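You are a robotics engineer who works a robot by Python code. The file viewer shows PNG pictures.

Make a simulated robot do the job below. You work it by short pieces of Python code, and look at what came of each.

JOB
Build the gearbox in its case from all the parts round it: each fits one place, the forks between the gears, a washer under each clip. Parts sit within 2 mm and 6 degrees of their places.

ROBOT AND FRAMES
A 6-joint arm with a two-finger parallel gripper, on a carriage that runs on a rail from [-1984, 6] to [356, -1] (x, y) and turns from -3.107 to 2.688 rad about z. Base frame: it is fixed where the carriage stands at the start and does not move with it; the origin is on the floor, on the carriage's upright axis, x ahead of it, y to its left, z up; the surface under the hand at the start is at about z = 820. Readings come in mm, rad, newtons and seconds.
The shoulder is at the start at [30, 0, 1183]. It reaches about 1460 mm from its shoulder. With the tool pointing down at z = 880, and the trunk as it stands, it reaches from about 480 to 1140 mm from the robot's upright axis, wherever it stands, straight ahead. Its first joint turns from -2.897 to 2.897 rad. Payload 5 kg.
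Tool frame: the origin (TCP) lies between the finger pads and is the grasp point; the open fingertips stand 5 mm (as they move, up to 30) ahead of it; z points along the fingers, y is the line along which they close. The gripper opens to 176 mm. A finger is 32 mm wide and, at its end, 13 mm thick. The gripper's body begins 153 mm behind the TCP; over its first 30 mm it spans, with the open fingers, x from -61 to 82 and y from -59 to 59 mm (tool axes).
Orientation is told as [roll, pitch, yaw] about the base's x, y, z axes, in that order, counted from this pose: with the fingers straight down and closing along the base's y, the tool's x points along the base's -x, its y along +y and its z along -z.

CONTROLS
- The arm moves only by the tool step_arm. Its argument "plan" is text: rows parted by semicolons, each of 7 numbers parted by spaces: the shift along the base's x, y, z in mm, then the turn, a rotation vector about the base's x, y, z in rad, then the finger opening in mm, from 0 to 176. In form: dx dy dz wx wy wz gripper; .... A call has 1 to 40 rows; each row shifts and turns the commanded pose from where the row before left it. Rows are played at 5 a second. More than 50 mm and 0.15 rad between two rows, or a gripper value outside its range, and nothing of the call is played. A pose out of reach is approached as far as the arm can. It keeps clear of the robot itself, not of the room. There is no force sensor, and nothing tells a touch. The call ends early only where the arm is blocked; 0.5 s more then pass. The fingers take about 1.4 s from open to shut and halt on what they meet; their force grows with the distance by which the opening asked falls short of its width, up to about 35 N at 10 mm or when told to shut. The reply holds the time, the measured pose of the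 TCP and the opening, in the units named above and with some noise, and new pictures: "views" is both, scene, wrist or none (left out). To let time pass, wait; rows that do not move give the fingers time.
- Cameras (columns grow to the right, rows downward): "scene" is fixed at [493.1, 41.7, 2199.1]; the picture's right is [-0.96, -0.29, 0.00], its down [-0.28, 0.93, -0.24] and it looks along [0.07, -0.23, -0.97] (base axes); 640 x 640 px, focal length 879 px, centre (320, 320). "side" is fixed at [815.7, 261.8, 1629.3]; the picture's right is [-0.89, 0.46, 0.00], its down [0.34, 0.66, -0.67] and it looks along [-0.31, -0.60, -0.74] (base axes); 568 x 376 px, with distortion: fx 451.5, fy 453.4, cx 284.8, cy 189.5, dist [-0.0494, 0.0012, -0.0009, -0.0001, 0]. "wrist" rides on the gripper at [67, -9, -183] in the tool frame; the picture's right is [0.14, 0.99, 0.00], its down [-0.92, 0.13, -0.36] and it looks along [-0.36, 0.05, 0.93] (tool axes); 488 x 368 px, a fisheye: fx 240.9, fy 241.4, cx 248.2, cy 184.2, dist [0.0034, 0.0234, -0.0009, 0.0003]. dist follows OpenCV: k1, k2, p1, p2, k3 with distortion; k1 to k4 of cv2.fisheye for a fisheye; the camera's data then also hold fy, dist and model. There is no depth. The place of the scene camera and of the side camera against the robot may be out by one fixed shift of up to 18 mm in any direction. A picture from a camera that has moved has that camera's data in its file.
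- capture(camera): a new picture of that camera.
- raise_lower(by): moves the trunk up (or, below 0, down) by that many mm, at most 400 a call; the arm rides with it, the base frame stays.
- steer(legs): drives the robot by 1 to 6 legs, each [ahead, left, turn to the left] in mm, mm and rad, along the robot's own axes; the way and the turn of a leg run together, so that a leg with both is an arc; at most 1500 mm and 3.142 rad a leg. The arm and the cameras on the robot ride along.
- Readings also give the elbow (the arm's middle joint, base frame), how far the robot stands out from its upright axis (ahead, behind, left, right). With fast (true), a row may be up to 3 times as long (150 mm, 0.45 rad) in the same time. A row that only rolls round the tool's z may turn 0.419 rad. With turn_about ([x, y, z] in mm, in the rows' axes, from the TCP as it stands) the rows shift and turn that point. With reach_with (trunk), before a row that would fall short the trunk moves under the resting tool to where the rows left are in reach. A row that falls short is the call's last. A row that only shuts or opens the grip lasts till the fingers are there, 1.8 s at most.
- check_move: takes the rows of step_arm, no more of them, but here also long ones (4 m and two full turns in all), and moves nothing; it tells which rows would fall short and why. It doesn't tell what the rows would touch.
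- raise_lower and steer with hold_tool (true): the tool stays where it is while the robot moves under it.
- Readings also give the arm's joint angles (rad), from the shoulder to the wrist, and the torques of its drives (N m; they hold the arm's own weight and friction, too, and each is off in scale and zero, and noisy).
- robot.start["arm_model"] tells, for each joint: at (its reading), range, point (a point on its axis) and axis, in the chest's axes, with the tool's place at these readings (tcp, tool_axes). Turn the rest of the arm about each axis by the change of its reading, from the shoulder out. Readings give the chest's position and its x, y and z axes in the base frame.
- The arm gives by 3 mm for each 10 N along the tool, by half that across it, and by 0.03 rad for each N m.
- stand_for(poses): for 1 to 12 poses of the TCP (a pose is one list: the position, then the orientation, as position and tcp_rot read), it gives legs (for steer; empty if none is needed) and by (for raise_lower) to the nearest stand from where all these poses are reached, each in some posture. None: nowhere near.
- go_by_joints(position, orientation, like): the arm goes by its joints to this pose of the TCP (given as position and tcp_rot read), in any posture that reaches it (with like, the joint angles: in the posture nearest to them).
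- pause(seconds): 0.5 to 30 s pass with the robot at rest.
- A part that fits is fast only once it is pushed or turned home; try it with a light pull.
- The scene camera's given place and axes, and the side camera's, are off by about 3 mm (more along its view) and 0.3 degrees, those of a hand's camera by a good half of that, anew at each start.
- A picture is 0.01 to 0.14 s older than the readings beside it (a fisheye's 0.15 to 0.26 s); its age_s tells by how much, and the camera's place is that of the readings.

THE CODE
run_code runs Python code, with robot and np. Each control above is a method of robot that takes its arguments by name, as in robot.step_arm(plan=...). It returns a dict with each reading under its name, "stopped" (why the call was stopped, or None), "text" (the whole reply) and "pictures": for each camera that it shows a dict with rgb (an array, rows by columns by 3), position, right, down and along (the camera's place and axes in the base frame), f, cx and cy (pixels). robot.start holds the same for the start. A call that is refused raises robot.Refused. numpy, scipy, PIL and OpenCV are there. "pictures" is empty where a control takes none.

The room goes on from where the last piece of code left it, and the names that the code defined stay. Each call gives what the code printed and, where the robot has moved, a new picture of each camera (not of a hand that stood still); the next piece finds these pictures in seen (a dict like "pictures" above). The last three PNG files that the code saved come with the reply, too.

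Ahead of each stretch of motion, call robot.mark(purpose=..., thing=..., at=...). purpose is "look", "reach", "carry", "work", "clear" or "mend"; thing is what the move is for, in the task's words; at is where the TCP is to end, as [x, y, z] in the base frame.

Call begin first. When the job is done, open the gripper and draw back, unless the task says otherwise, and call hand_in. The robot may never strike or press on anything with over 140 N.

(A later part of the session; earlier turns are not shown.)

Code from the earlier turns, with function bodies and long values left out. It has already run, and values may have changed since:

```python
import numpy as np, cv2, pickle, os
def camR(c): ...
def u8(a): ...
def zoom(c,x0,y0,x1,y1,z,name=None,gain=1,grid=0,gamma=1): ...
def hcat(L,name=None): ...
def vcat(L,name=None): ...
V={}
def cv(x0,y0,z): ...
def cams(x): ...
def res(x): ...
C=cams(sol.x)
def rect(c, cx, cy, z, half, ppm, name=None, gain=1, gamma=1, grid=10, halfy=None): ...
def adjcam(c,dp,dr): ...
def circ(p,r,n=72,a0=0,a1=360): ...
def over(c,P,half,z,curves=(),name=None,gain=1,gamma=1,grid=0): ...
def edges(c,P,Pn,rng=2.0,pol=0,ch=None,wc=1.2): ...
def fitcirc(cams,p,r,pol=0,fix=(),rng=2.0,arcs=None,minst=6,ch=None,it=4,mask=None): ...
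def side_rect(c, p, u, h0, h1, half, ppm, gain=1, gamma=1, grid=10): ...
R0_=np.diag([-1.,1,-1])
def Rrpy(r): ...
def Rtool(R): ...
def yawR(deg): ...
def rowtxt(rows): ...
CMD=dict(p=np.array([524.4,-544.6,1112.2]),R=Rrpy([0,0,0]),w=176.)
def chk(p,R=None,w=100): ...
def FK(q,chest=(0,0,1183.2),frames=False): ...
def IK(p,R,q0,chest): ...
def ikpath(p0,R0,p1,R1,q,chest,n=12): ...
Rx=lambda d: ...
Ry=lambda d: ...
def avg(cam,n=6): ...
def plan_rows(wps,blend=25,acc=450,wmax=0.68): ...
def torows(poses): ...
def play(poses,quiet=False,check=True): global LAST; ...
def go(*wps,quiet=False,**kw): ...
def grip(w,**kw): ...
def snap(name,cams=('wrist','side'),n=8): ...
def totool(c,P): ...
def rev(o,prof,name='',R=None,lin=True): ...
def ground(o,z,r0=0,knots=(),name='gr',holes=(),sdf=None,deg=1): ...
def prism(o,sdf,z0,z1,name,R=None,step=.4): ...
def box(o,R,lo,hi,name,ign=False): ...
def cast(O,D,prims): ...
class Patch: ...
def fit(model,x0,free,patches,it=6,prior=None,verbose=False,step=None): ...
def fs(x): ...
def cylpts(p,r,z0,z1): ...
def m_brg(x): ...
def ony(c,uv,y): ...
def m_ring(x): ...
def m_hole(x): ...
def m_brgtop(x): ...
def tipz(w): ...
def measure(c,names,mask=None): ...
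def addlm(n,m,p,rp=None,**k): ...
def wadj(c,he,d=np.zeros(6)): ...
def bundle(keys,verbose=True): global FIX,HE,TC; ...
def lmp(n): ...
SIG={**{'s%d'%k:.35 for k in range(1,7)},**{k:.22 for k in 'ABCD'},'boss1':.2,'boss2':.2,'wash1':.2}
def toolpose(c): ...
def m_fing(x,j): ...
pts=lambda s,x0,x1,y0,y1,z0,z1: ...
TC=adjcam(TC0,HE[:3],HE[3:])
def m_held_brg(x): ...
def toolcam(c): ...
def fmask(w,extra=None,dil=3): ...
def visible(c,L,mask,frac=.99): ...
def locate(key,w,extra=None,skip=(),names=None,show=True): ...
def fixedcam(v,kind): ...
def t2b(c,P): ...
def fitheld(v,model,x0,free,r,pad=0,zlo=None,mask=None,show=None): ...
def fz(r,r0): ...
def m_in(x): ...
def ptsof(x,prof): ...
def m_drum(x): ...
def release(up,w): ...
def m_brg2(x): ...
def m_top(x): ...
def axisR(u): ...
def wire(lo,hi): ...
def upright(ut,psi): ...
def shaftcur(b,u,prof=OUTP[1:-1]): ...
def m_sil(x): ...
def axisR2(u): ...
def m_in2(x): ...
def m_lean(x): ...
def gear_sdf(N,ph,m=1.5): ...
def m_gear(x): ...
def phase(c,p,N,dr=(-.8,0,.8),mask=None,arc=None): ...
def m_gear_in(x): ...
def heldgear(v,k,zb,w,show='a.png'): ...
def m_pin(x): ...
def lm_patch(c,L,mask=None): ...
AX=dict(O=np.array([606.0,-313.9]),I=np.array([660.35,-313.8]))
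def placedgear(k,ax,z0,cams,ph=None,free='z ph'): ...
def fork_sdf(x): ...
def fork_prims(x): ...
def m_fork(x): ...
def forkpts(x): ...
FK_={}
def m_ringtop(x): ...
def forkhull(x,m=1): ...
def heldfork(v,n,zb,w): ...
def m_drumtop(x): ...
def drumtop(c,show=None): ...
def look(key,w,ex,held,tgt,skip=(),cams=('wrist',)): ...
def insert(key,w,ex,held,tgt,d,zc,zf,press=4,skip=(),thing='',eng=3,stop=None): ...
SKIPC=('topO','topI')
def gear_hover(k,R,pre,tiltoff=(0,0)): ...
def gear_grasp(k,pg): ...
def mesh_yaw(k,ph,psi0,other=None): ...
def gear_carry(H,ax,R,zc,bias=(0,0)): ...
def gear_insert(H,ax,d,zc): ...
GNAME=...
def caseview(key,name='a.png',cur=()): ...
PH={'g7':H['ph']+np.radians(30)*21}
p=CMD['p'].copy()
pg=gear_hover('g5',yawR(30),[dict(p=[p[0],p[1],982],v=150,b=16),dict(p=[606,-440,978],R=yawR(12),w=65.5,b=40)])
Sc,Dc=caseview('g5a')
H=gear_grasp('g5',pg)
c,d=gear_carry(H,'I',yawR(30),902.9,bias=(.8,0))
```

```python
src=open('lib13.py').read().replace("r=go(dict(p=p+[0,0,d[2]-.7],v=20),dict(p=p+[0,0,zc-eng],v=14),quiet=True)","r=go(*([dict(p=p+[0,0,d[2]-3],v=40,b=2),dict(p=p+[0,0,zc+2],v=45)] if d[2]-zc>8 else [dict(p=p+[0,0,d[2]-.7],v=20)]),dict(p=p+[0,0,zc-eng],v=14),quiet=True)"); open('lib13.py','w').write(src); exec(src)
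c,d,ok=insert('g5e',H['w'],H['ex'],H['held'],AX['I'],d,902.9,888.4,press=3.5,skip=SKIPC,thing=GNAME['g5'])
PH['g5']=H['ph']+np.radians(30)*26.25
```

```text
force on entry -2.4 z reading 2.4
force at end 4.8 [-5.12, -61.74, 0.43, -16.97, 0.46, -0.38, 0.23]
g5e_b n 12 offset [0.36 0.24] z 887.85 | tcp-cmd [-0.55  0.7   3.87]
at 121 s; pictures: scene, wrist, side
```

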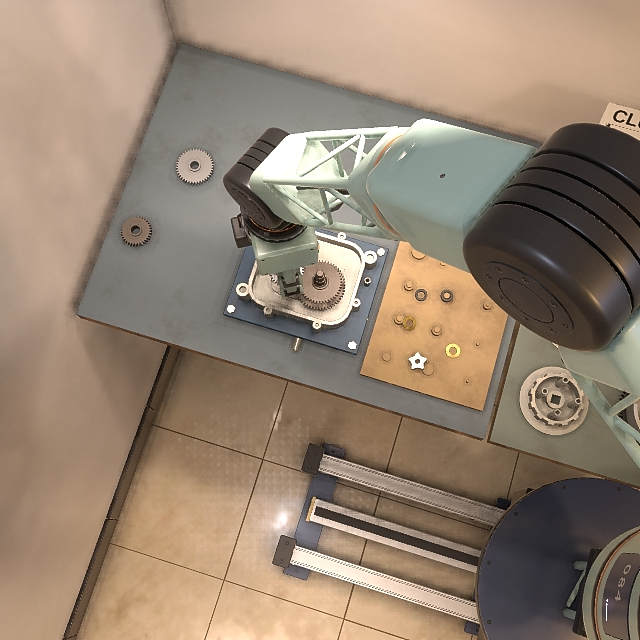

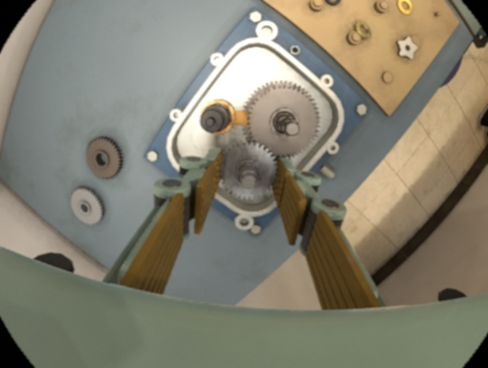

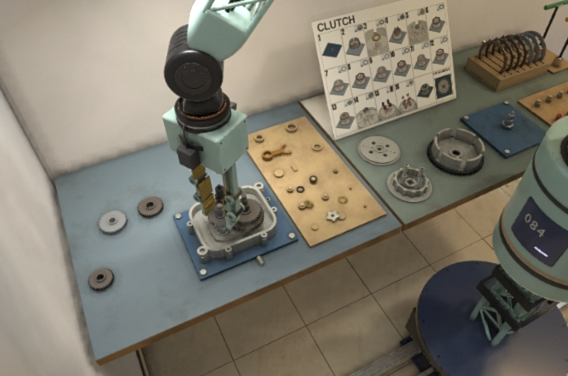

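```python
robot.mark(purpose="clear",thing=GNAME['g5'],at=[660,-314,970])
release(2.5,58); p=CMD['p'].copy()
robot.mark(purpose="reach",thing="small shift fork",at=[472,-488.5,861])
go(dict(p=[p[0],p[1],980],v=150,b=14),dict(p=[560,-410,978],R=yawR(12),w=39,b=40),dict(p=[472.5,-488.5,930],R=yawR(0),b=25),dict(p=[472.5,-488.5,880],v=100))
snap('fS0',('wrist','side','scene')); c=locate('wrist_fS0',39,skip=SKIPC)
x=dict(x=471.4,y=-488,z=839.6,h=12.2,ri=10.2,ro=13.4); P=Patch(c,circ([471.4,-488,839.6],12.6,24),pad=0); x=fit(m_ringtop,x,'x y ri',[P]); dd=np.array([x['x'],x['y'],x['z']])-toolpose(c)[0]; print(fs(x),dd)
Sc,Dc=caseview('fS0'); y,Ps=placedgear('g5','I',898.8,[Sc,Dc],ph=PH['g5']%4.712,free='x y z ph'); print(PH['g5']%4.712); PH['g5']=y['ph']
```

```text
t 124.5 cmd [ 472.5 -488.5  880. ] err [-0.1  0.7  0.4] rot(mrad) [3. 4. 6.] w 39.2 tq [-3.4, -63.88, -1.91, -12.63, -0.18, 0.04, -0.01] chest z 1182.6
wrist_fS0 resid wash1(0.5,-0.3) clip1(-0.1,-0.4) sock2(0.1,0.1) D(0.3,1.9) s3(-0.3,-0.3)
  tcp-cmd seen [-0.36  0.38  0.41] rot [3.1 6.6 5.6]  read [-0.1  0.7  0.4]  campose [ 0.92 -0.51  0.29]
x=471.94(0.04) y=-488.08(0.04) ri=10.03(0.03) rms[3.9] [ -0.2    0.04 -40.81]
g5 face top x=660.00(0.05) y=-313.17(0.07) z=900.28(0.15) ph=1.95(0.05) rms[24.8, 9.8]
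1.947091587714322
at 124 s; pictures: scene, wrist, side, a.png
```

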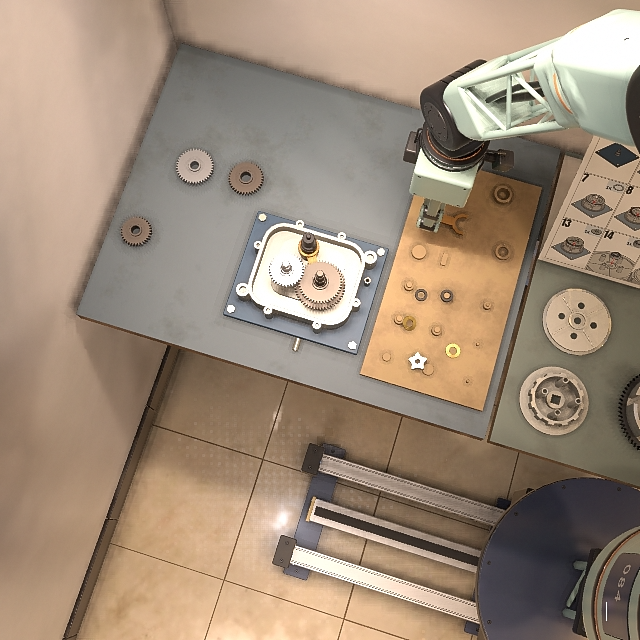

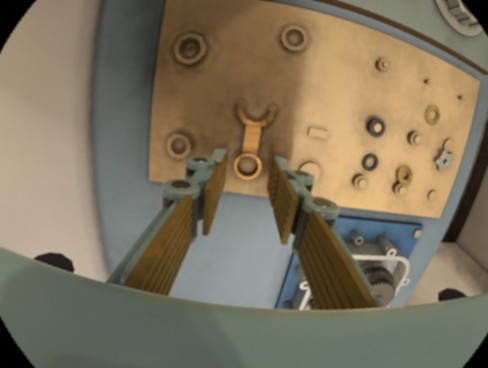

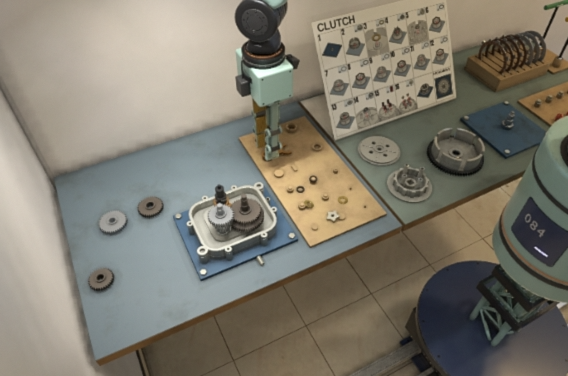

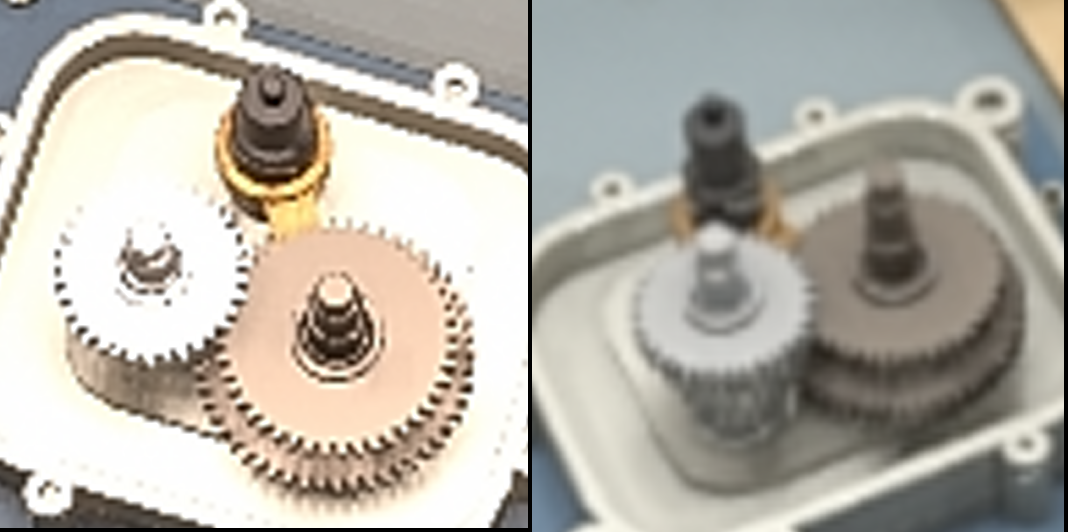

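```python
go(dict(p=[CMD['p'][0]-.1,CMD['p'][1]-.55,860.8],v=70),quiet=True); r=grip(16); w=r['width']
W1,=snap('fS1',('wrist',)); ex=forkhull(FK_['S']); c=locate('wrist_fS1',w,ex,skip=SKIPC,show=False)
zb=839.6-toolpose(c)[0][2]; print(zb); xr,ang=heldfork(W1,'S',zb,w)
held=np.array([xr['x'],xr['y'],zb-12.2])
dI=AX['I']-AX['D']; psi=np.degrees(np.arctan2(dI[1],dI[0]))-ang; Rk=yawR(psi); print(psi,np.hypot(*dI))
assert abs(ang-180)<4
p=np.r_[AX['D'],920.5]-Rk.apply(held)+[1.3,.5,0]
robot.mark(purpose="carry",thing="small shift fork",at=[p[0],p[1],931])
go(dict(p=[CMD['p'][0],CMD['p'][1],915],v=150,b=25),dict(p=[560,-430,980],R=yawR(psi*.55),b=30),dict(p=[p[0],p[1],980],R=Rk,b=8),dict(p=p,v=60))
c,d=look('fS2',w,ex,held,AX['D'],SKIPC,cams=('wrist','side')); xt=drumtop(c)
Lm=np.r_[55.9*np.cos(np.radians(ang)),55.9*np.sin(np.radians(ang)),6.5]
hb=t2b(c,held); hm=t2b(c,held+Lm); print('mouth - shaft',hm-np.r_[AX['I'],0])
cur=[circ(hb+[0,0,12.2],10.2),circ([*AX['D'],918.2],9),circ(hm,12.8),circ(lmp('topI'),5)]
hcat([over(c,(hb+hm)/2,60,5,cur,gamma=.6),over(fixedcam(V['side_fS2'],'side'),(hb+hm)/2,27,11,cur,gamma=.7)],'a.png')
```

```text
t 126.1 cmd [ 472.4  -489.05  860.8 ] err [ 0.  -2.1  0.5] rot(mrad) [1. 3. 6.] w 27.6 tq [-2.66, -66.2, -0.61, -11.14, -0.17, 0.43, 0.17] chest z 1182.6
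-19.839465013994754
ring x=0.35(0.04) y=0.72(0.04) ri=9.99(0.03) rms[3.7]
mouth y [1.9  1.75 1.75 1.95] direction 178.84709143613068
-109.58300979703797 55.92253570788796
t 130.7 cmd [ 641.29 -365.03  952.54] err [-0.3  0.1  0.7] rot(mrad) [ 1. -1.  8.] w 27.6 tq [-2.58, -66.8, -0.66, -16.36, -0.02, 0.32, -0.06] chest z 1182.6
fS2 n 13 offset [-0.46  1.52] z 921.86 | tcp-cmd [-1.96  1.    1.35]
drum top x=640.92(0.13) y=-365.68(0.14) rms[6.2]
mouth - shaft [ -0.7    1.57 928.5 ]
at 131 s; pictures: scene, wrist, side, a.png
```

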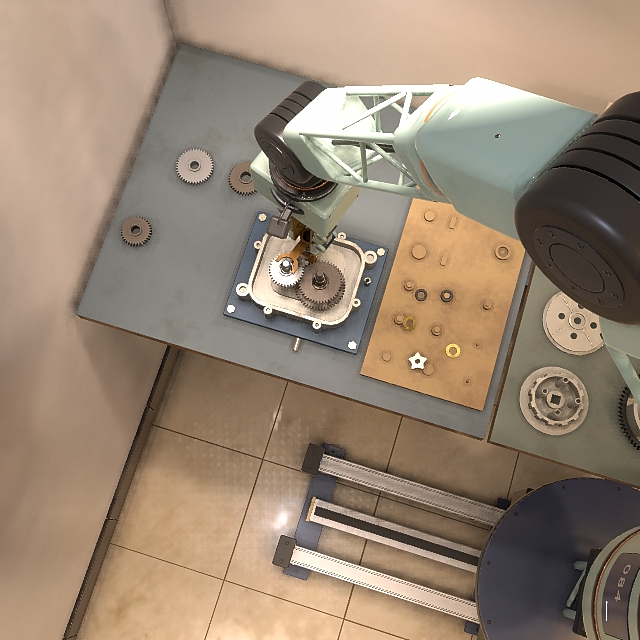

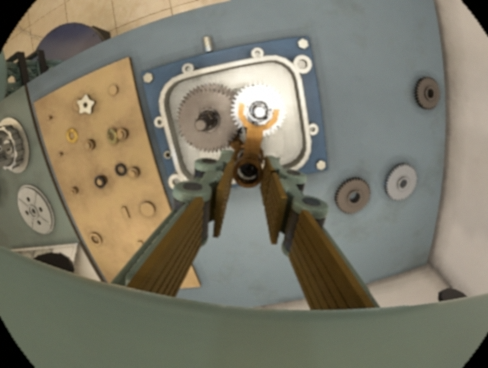

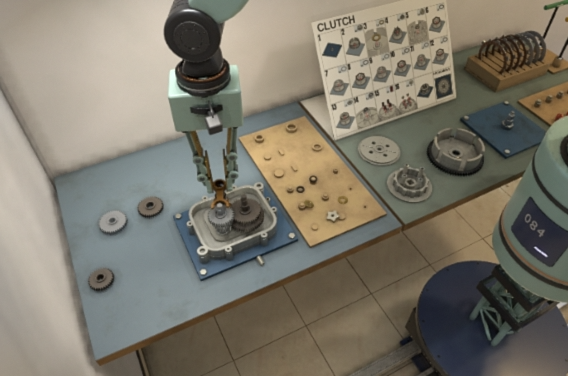

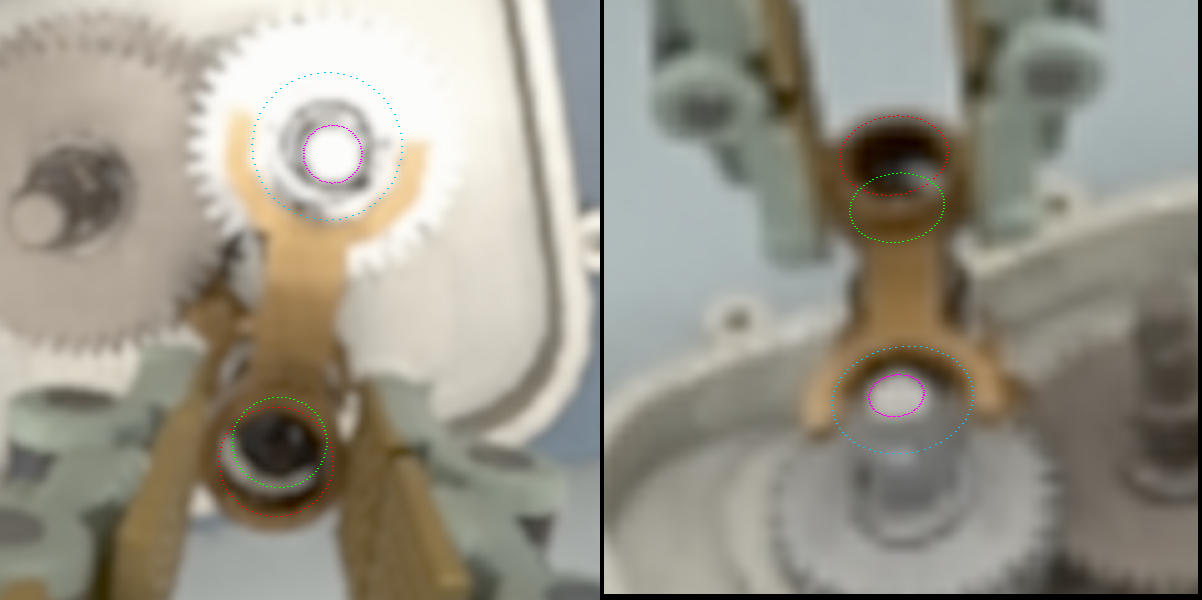

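```python
tg=AX['D']+[.15,.15]; d=d-[.15,.15,0]
c,d,ok=insert('fS3',w,ex,held,tg,d,918.2,896.5,press=2.5,skip=SKIPC,thing='small shift fork')
hb=t2b(c,held); hm=t2b(c,held+Lm); print('mouth - shaft',hm-np.r_[AX['I'],0])
cur=[circ(hb+[0,0,12.2],10.2),circ(hm,12.8)]
hcat([over(c,(hb+hm)/2,60,5,cur,gamma=.8),over(fixedcam(V['side_fS3_b'],'side'),(hb+hm)/2,27,11,cur,gamma=.7)],'a.png')
```

```text
fS3_a n 13 offset [-0.28  0.64] z 919.99 | tcp-cmd [-2.15  1.57  1.14]
force on entry 0.5 z reading 0.5
force at end 12.0 [-3.63, -57.98, -0.81, -13.0, -0.14, -0.35, 0.17]
fS3_b n 13 offset [-0.21 -0.62] z 898.02 | tcp-cmd [-2.35  0.97  5.16]
mouth - shaft [ -0.4   -0.39 904.69]
at 133 s; pictures: scene, wrist, side, a.png
```

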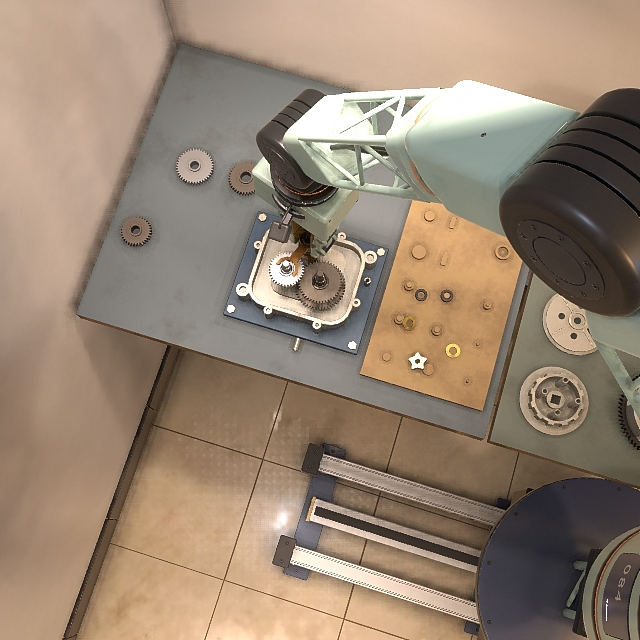

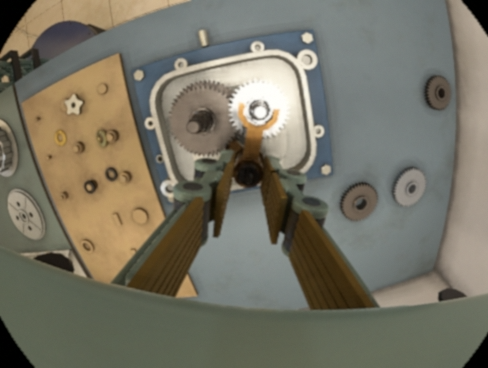

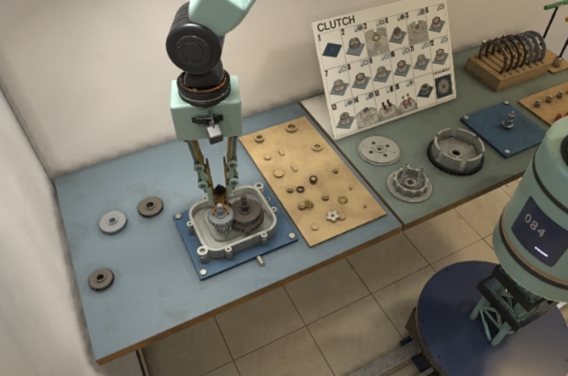

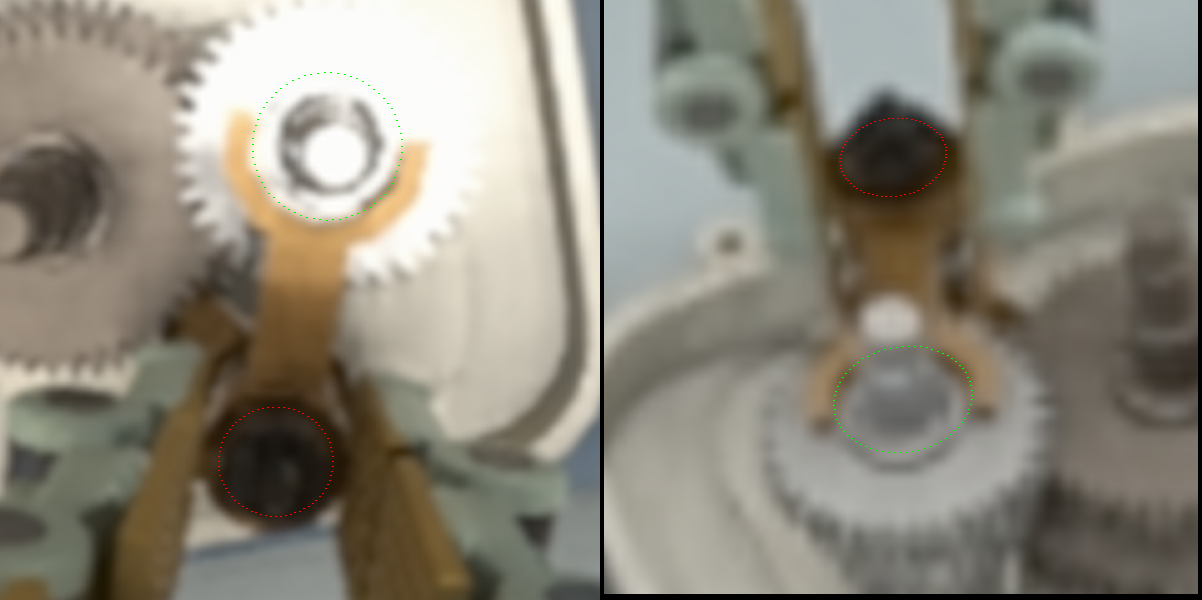

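```python
robot.mark(purpose="clear",thing="small shift fork",at=[641,-366,970])
release(3.8,35); p=CMD['p'].copy()
pg=gear_hover('g4',yawR(-15),[dict(p=[p[0],p[1],980],v=150,b=14),dict(p=[730,-430,975],R=yawR(-45),w=68.5,b=40)])
Sc,Dc=caseview('g4a')
def forkheight(cams,n,z0,ax):
    ri={'L':13.1,'S':10.1}[n]; F=FK_[n]; dd=AX[ax]-AX['D']
    x0=dict(F,x=AX['D'][0],y=AX['D'][1],z=z0,a0=np.arctan2(dd[1],dd[0]),an=0,h=12,d=4.5,t=3,ri=ri,ro=ri+3.7,L=np.hypot(*dd),rm=F['rm']+.4,wm=4,hw=7)
    def m(x):
        L=fork_prims(x)+rev([*AX['D'],841.6],[(0,86.8),(3.4,86.8),(3.4,76.7),(9.6,76.7),(9.6,54),(12.6,54),(12.6,22.3),(15,22.3),(15,5)],'d')
        zz={'L':867,'S':899}[n]; R={'L':39,'S':26.2}[n]
        L+=rev([*AX[ax],zz],[(F['rm']-.8,3.5),(F['rm']-.8,0),(R,0),(R,-10)],'g')+ground(AX['D'],846.8,deg=2)
        for key,b in AX.items():
            if key!='D': L+=[dict(q,ign=True) for q in rev([b[0],b[1],0],[(0,929),(6,929),(6,920),(9,900),(F['rm']-.8,zz+3.6)],'s')]
        return L
    Ps=[Patch(k,forkpts(x0),pad=0) for k in cams]; x=fit(m,x0,'z an',Ps); print('fork',n,fs(x)); return Ps
Ps=forkheight([Dc],'S',908.7,'I'); P2=forkheight([fixedcam(V['side_g7a'],'side')],'L',876.7,'O')
hcat([Ps[0].show(7),P2[0].show(5)],'b.png')
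```

```text
t 138.1 cmd [ 781.14 -465.97  881.3 ] err [ 1.  -0.4 -1.4] rot(mrad) [ 3.  4. -0.] w 68.3 tq [-3.42, -81.3, 0.19, -19.45, -0.18, 0.63, -0.04] chest z 1182.6
g4 n 8 tcp-cmd [-0.24 -1.3   0.28] bore-map -0.03 0.13
fork S z=910.22(0.18) an=0.84(0.35) rms[9.0]
fork L z=876.55(0.36) an=-2.09(0.56) rms[10.9]
at 138 s; pictures: scene, wrist, side, a.png, b.png
```

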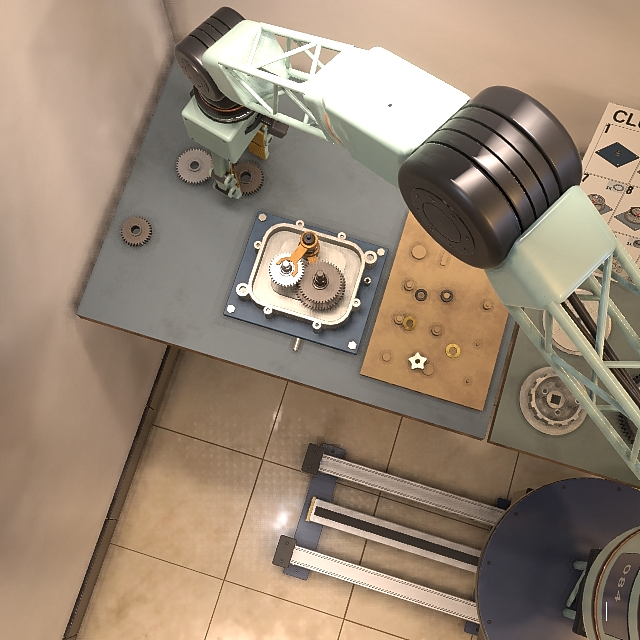

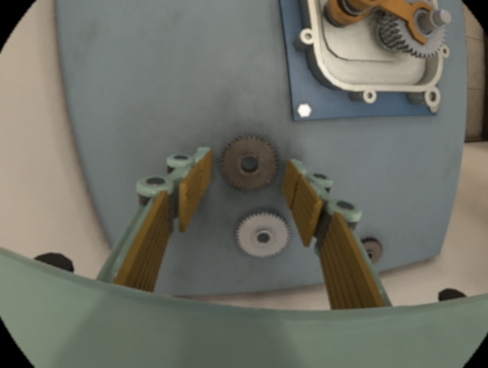

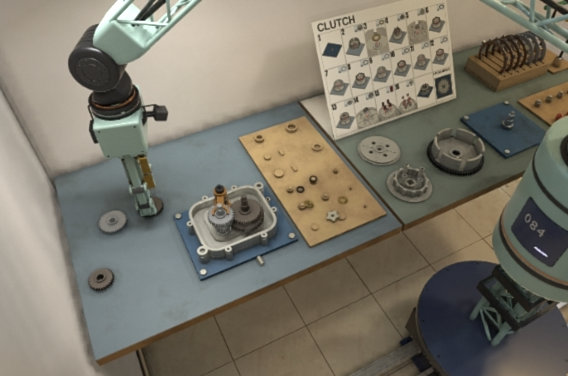

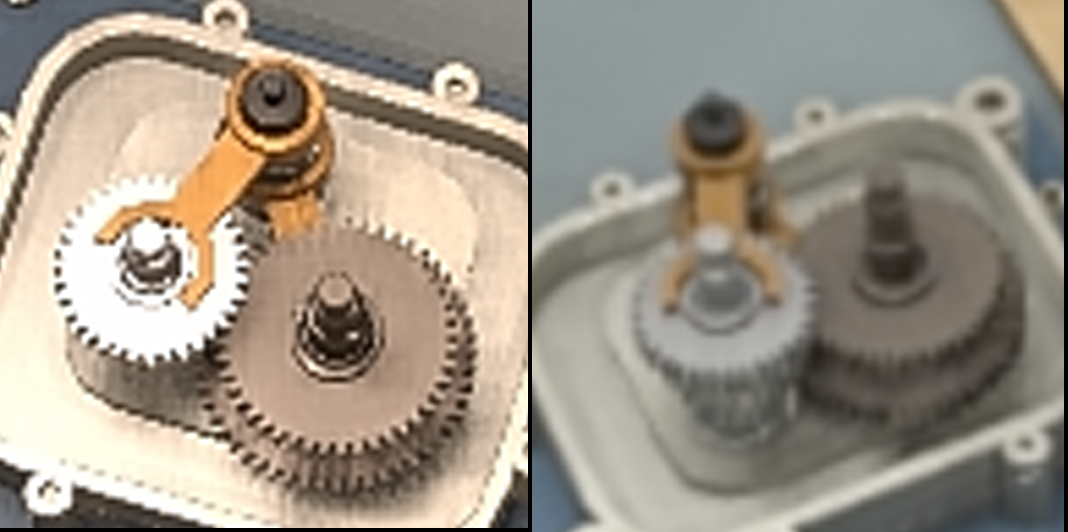

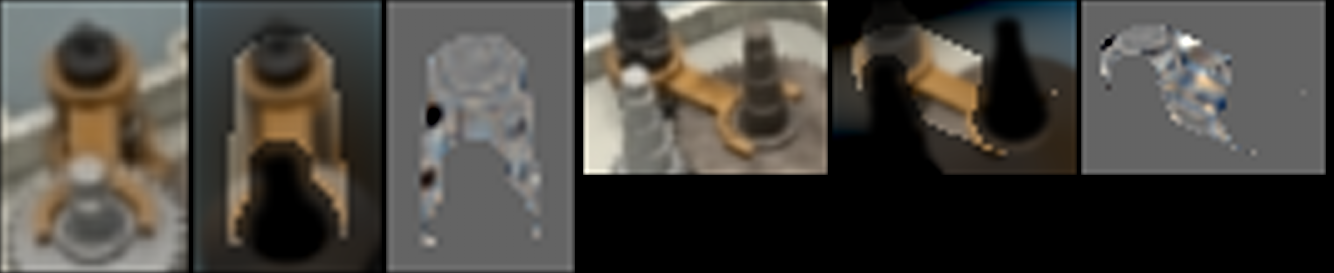

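```python
cw=C['wrist_g4a']
def m_stack(x):
    L=[]
    for n,ax,ri in(('L','O',13.1),('S','I',10.1)):
        F=FK_[n]; dd=AX[ax]-AX['D']
        pr=fork_prims(dict(F,x=x['x'],y=x['y'],z=x['z'+n],a0=np.arctan2(dd[1],dd[0]),an=x['an'+n],h=x['h'+n],d=x['d'+n],t=x['t'],ri=ri,ro=ri+3.7,L=np.hypot(*dd),rm=F['rm']+.4,wm=4,hw=7))
        L+=[dict(q,n=q['n']+n) for q in pr]
    L+=rev([x['x'],x['y'],x['zd']],[(0,86.8),(3.4,86.8),(3.4,76.7),(9.6,76.7),(9.6,54),(12.6,54),(12.6,22.3),(15,22.3),(15,5)],'d')
    L+=rev([*AX['I'],x['zg']],[(0,29.5),(5,29.5),(5,20),(6.8,20),(6.8,4),(8.5,4),(8.5,x['hh']),(11.8,x['hh']),(11.8,0),(24.4,0),(26.6,0),(26.6,-10)],'g')
    L+=rev([*AX['I'],883],[(0,0),(21,0),(21,-10)],'g7')+rev([*AX['O'],883],[(0,0),(33,0),(33,-10)],'g2')+rev([*AX['O'],867],[(0,0),(39,0),(39,-10)],'g1')
    return L+ground(AX['D'],846.8,deg=2)
x0=dict(x=AX['D'][0],y=AX['D'][1],zL=876.6,zS=909.3,anL=0,anS=0,hL=12,hS=12,dL=4.5,dS=4.5,t=3,zd=841.6,zg=899,hh=3.5)
pts=np.r_[cylpts(AX['D'],15,868,918),circ([*AX['I'],902],19,16)]
Ps=[Patch(k,pts,pad=0) for k in(cw,Sc,Dc)]
x=fit(m_stack,x0,'x y zS zL dS hS t zd zg hh anS',Ps,it=8); print(fs(x))
vcat([Ps[0].show(4,gamma=.7),hcat([Ps[1].show(4),Ps[2].show(5,gamma=.8)])],'a.png')
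zoom(cw,310,0,460,70,8,'b.png',gamma=.7)
```

```text
x=640.45(0.05) y=-366.59(0.05) zS=909.31(0.17) zL=877.74(0.20) dS=5.79(0.20) hS=13.39(0.30) t=5.39(0.27) zd=839.81(0.30) zg=897.97(0.13) hh=3.37(0.17) anS=-0.49(0.08) rms[8.9, 31.3, 8.2]
at 138 s; pictures: a.png, b.png
```

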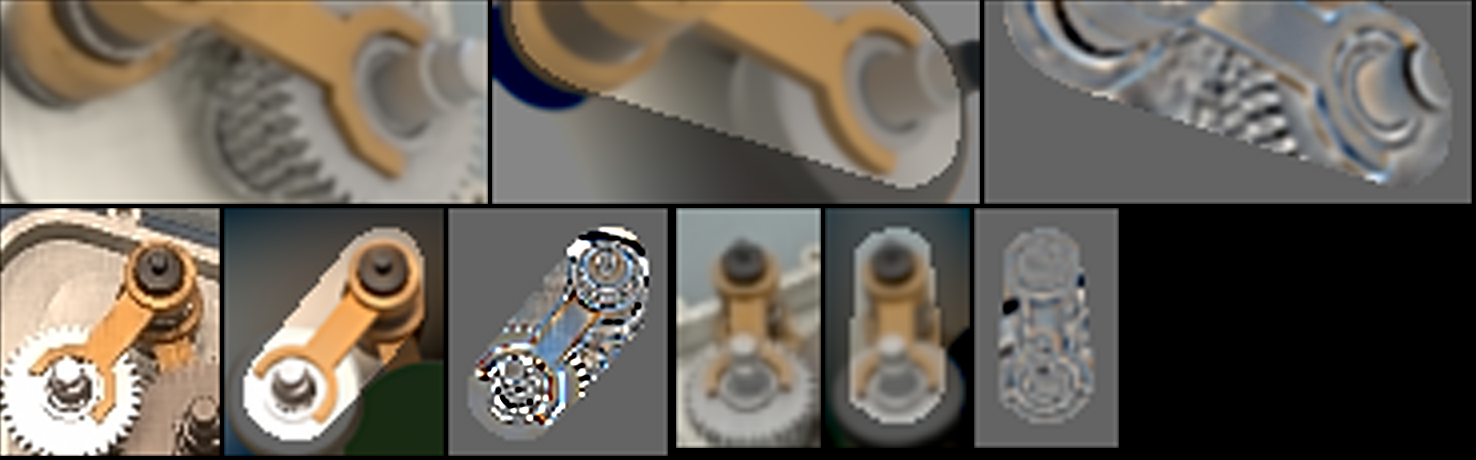

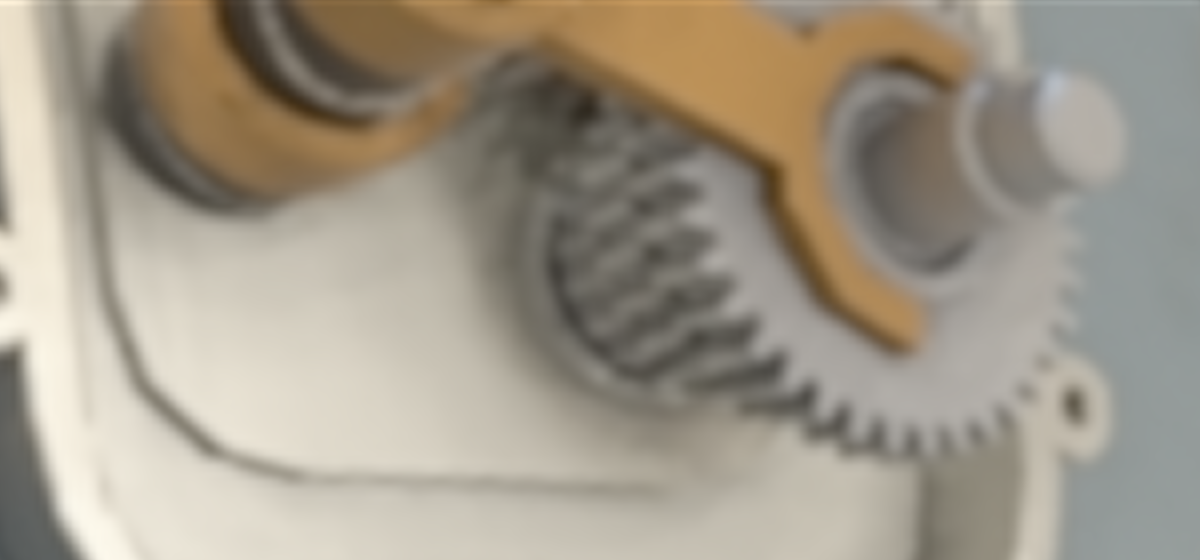

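```python
H=gear_grasp('g4',pg); print(H['w'],H['held'],H['ph'])
psi=mesh_yaw('g4',H['ph'],-16,(35,PH['g5'])); print(psi)
c,d=gear_carry(H,'O',yawR(psi),902.9,bias=(.9,0))
```

```text
t 139.9 cmd [ 781.35 -464.54  853.13] err [-1.3 -0.6 -0.3] rot(mrad) [1. 1. 1.] w 54.1 tq [-2.34, -80.49, -1.32, -18.66, 0.13, 0.21, 0.05] chest z 1182.6
bore x=1.05(0.06) y=0.60(0.07) ri=8.81(0.05) rms[2.6]
gear x=1.11(0.04) y=0.74(0.04) ph=1.80(0.06) rms[4.0] [2.7 2.7 2.6 2.5 2.6 2.7 2.7 2.7]
zb -18.86 tcp-cmd [-1.01 -0.01 -0.37]
54.1 [  1.08   0.67 -32.66] 1.8012144374477246
-17.46967408205012
g4c n 10 offset [-1.8  0.2] z 923.23 | tcp-cmd [-2.68  0.16  1.33]
at 143 s; pictures: scene, wrist, side
```

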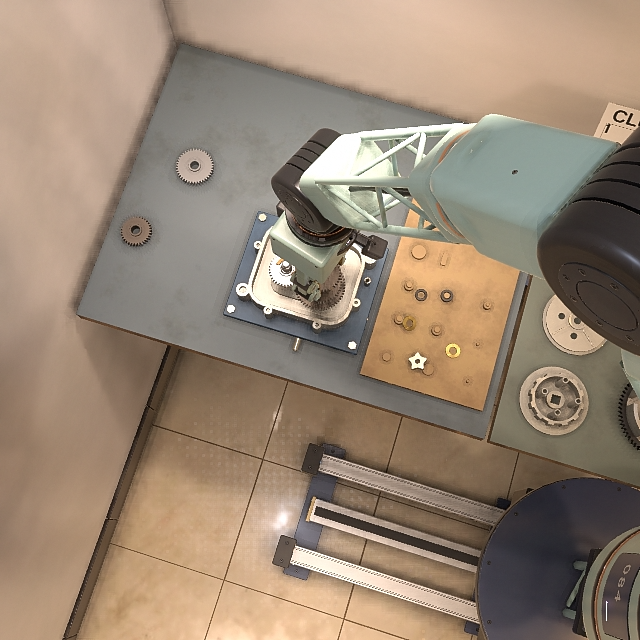

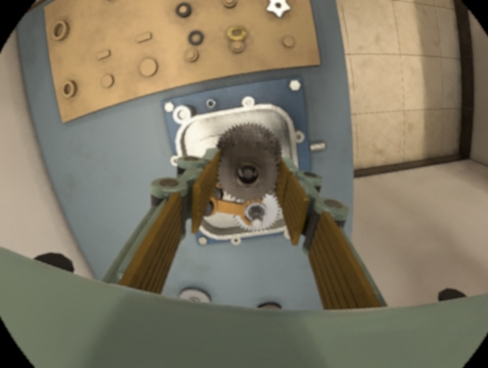

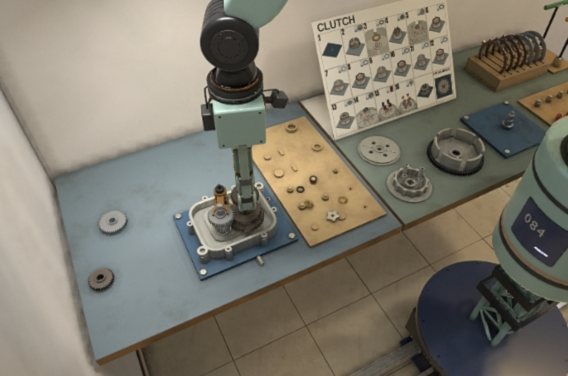

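```python
c,d,ok=gear_insert(H,'O',d,902.9)
```

```text
g4d n 10 offset [-0.18 -1.03] z 905.38 | tcp-cmd [-2.85 -0.8   1.31]
force on entry -0.7 z reading 0.6
force at end 9.8 [-8.37, -56.29, -1.05, -11.51, 1.21, -0.91, -0.21]
g4e_b n 9 offset [0.81 0.51] z 887.41 | tcp-cmd [-1.91 -0.13  3.83]
at 145 s; pictures: scene, wrist, side
```

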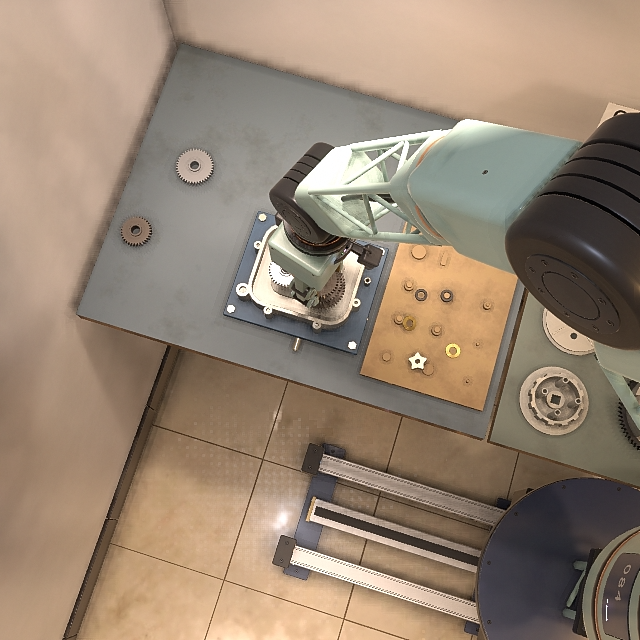

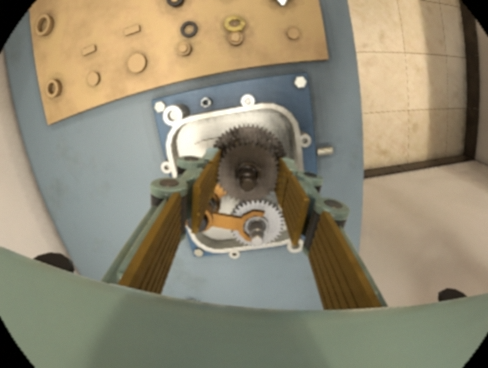

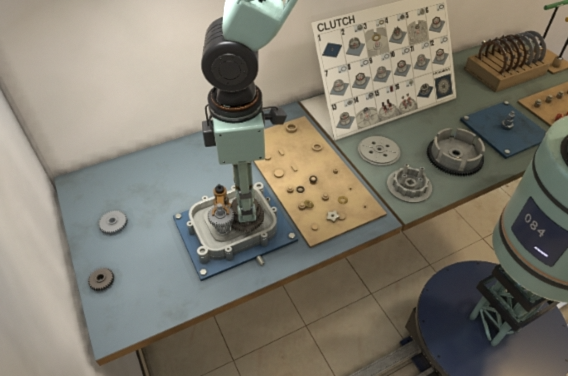

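```python
robot.mark(purpose="clear",thing=GNAME['g4'],at=[606,-314,970])
release(3,62); p=CMD['p'].copy()
pg=gear_hover('g3',yawR(30),[dict(p=[p[0],p[1],982],v=150,b=12),dict(p=[770,-405,982],R=yawR(10),w=73,b=40)])
Sc,Dc=caseview('g3a'); y,Ps=placedgear('g4','O',898.8,[Sc,Dc],free='x y z ph')
```

```text
t 149.6 cmd [ 869.47 -460.39  881.3 ] err [-1.  -1.8  1.5] rot(mrad) [ 2.  1. -1.] w 72.7 tq [-3.79, -82.7, 1.72, -22.39, 0.08, 0.05, 0.1] chest z 1182.6
g3 n 6 tcp-cmd [-2.32 -1.41  1.57] bore-map 0.02 -0.02
g4 face top x=606.95(0.05) y=-313.46(0.08) z=898.75(0.20) ph=2.88(0.06) rms[25.6, 7.9]
at 150 s; pictures: scene, wrist, side, a.png
```

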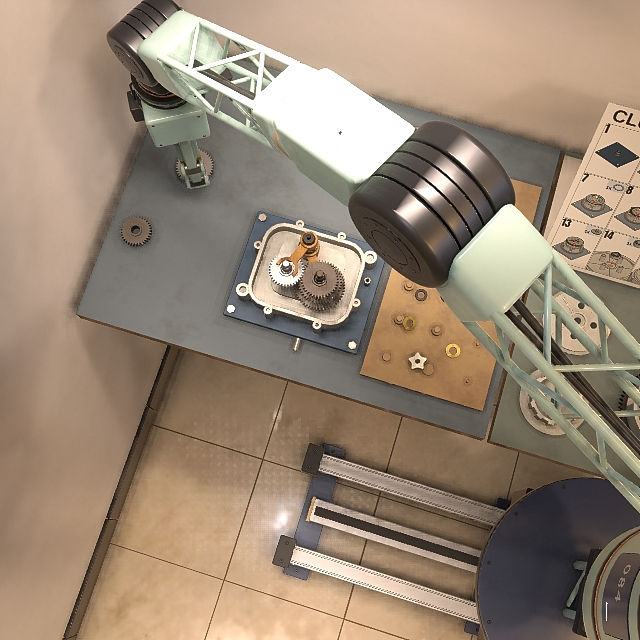

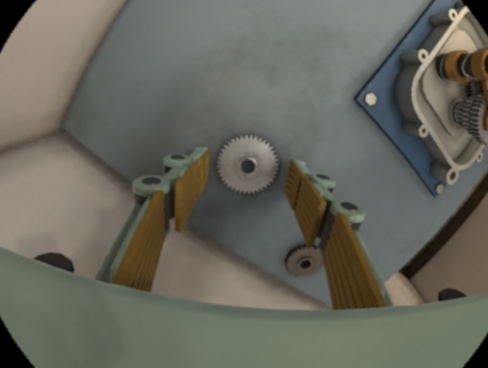

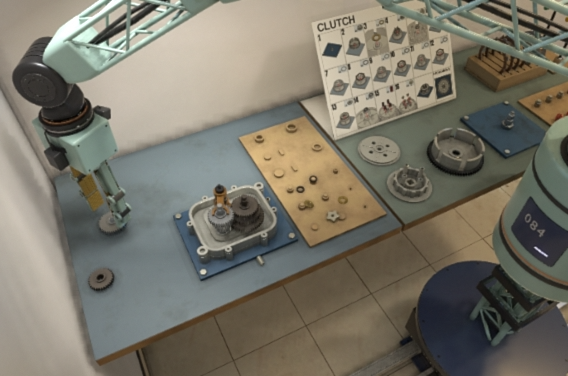

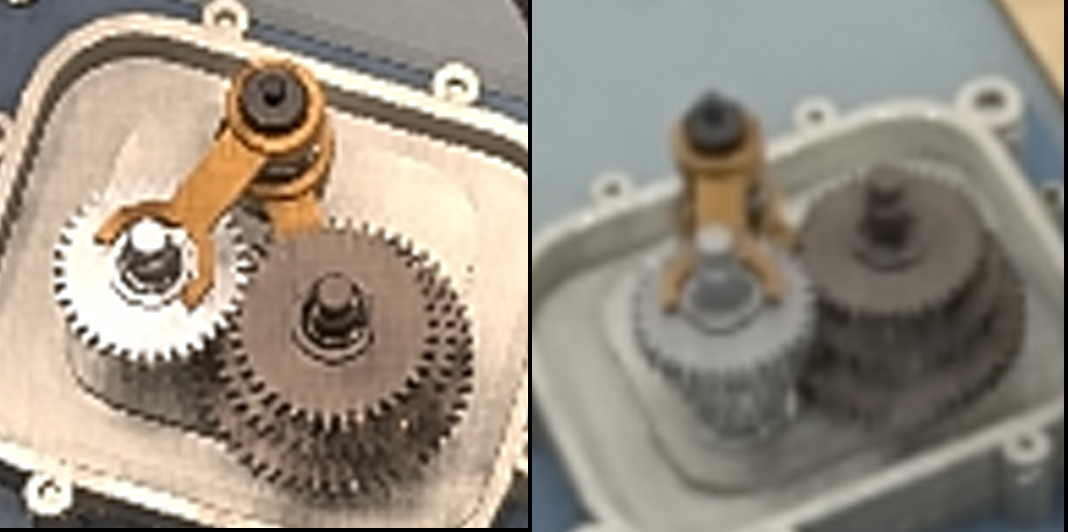

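```python
H=gear_grasp('g3',pg); print(H['w'],H['held'],H['ph'])
c,d=gear_carry(H,'I',yawR(30),914,bias=(1.0,0))
assert np.hypot(*d[:2])<3
if np.hypot(*d[:2])<1.2: c,d,ok=insert('g3e',H['w'],H['ex'],H['held'],AX['I'],d,918.9,904.2,press=3.5,skip=SKIPC,thing=GNAME['g3'])
else: c,d,ok=gear_insert(H,'I',d,918.9)
PH['g3']=H['ph']+np.radians(30)*30
```

```text
t 151.3 cmd [ 871.81 -459.01  852.36] err [-0.1  0.6  0. ] rot(mrad) [ 1.  2. -1.] w 58.1 tq [-4.04, -84.27, 0.55, -20.54, 0.09, 0.22, -0.03] chest z 1182.6
bore x=-1.84(0.05) y=0.74(0.06) ri=7.14(0.04) rms[5.2]
gear x=-1.97(0.03) y=0.80(0.03) ph=0.80(0.04) rms[9.2] [4.8 4.5 4.6 4.9 5.1 5.2 5.2 5. ]
zb -18.74 tcp-cmd [-0.18 -0.8   0.28]
58.1 [ -1.91   0.77 -32.54] 0.7951245855407371
g3c n 8 offset [0.57 1.88] z 932.34 | tcp-cmd [-0.28  1.88 -0.67]
g3d n 9 offset [-0.45 -0.36] z 923.06 | tcp-cmd [-0.87  1.55  1.  ]
force on entry -2.2 z reading 0.9
force at end 4.7 [1.03, -62.98, -1.55, -15.71, -0.94, -0.38, 0.03]
g3e_b n 10 offset [ 0.04 -1.07] z 903.93 | tcp-cmd [-0.87  0.3   4.03]
at 157 s; pictures: scene, wrist, side
```

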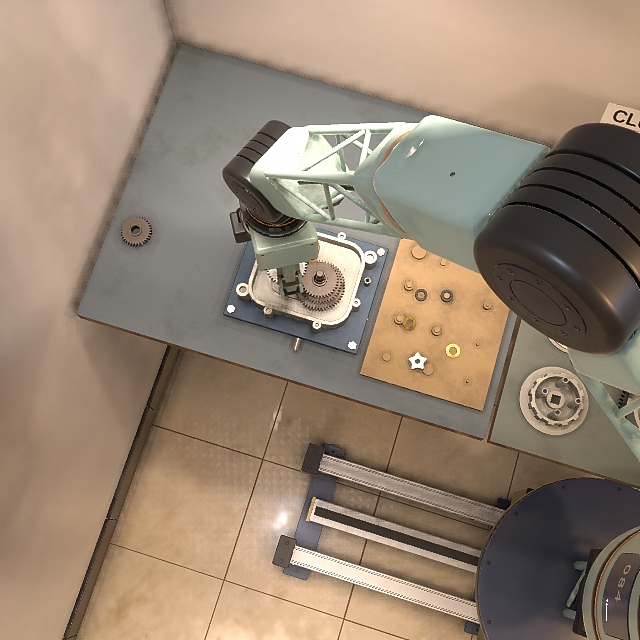

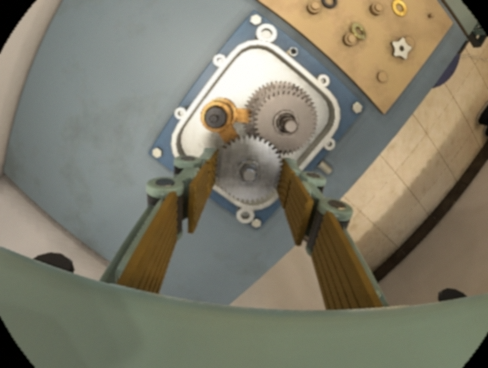

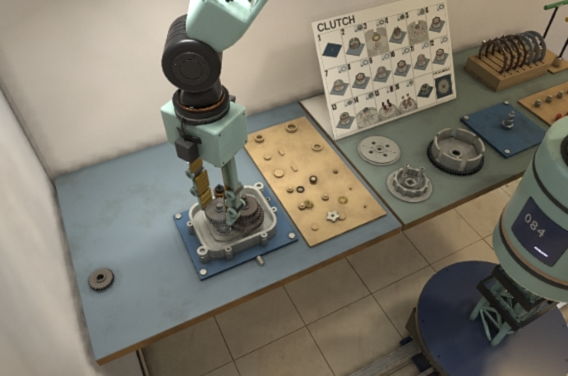

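```python
lib15=r'''
UP=R0_.copy()
def toolcam(c):
    R=camR(TC)@UP.T; return dict(c,position=UP@TC['position'],right=R[0],down=R[1],along=R[2])
def t2b(c,P):
    tp,Rt=toolpose(c); return tp+np.asarray(P,float)@(Rt@UP.T).T
'''
open('lib15.py','w').write(lib15); exec(lib15)
robot.mark(purpose="clear",thing=GNAME['g3'],at=[660,-314,970])
release(2.5,66); p=CMD['p'].copy(); Tl=Ry(-4)
pg=gear_hover('g6',Tl,[dict(p=[p[0],p[1],978],v=150,b=12),dict(p=[800,-320,972],R=yawR(10)*Tl,w=61,b=40)],tiltoff=(-5,0))
Sc,Dc=caseview('g6a'); y,Ps=placedgear('g3','I',914.8,[Dc],ph=PH['g3']%4.712,free='z')
```

```text
t 161.0 cmd [ 915.69 -325.19  881.16] err [-1.1 -2.2  1.2] rot(mrad) [1. 3. 1.] w 61.4 tq [-2.15, -82.0, 0.2, -21.59, 0.33, 0.06, 0.02] chest z 1182.6
g6 n 1 tcp-cmd [-2.6  -0.88  1.41] bore-map 0.01 0.01
g3 face top z=916.28(0.13) rms[12.1]
at 161 s; pictures: scene, wrist, side, a.png
```

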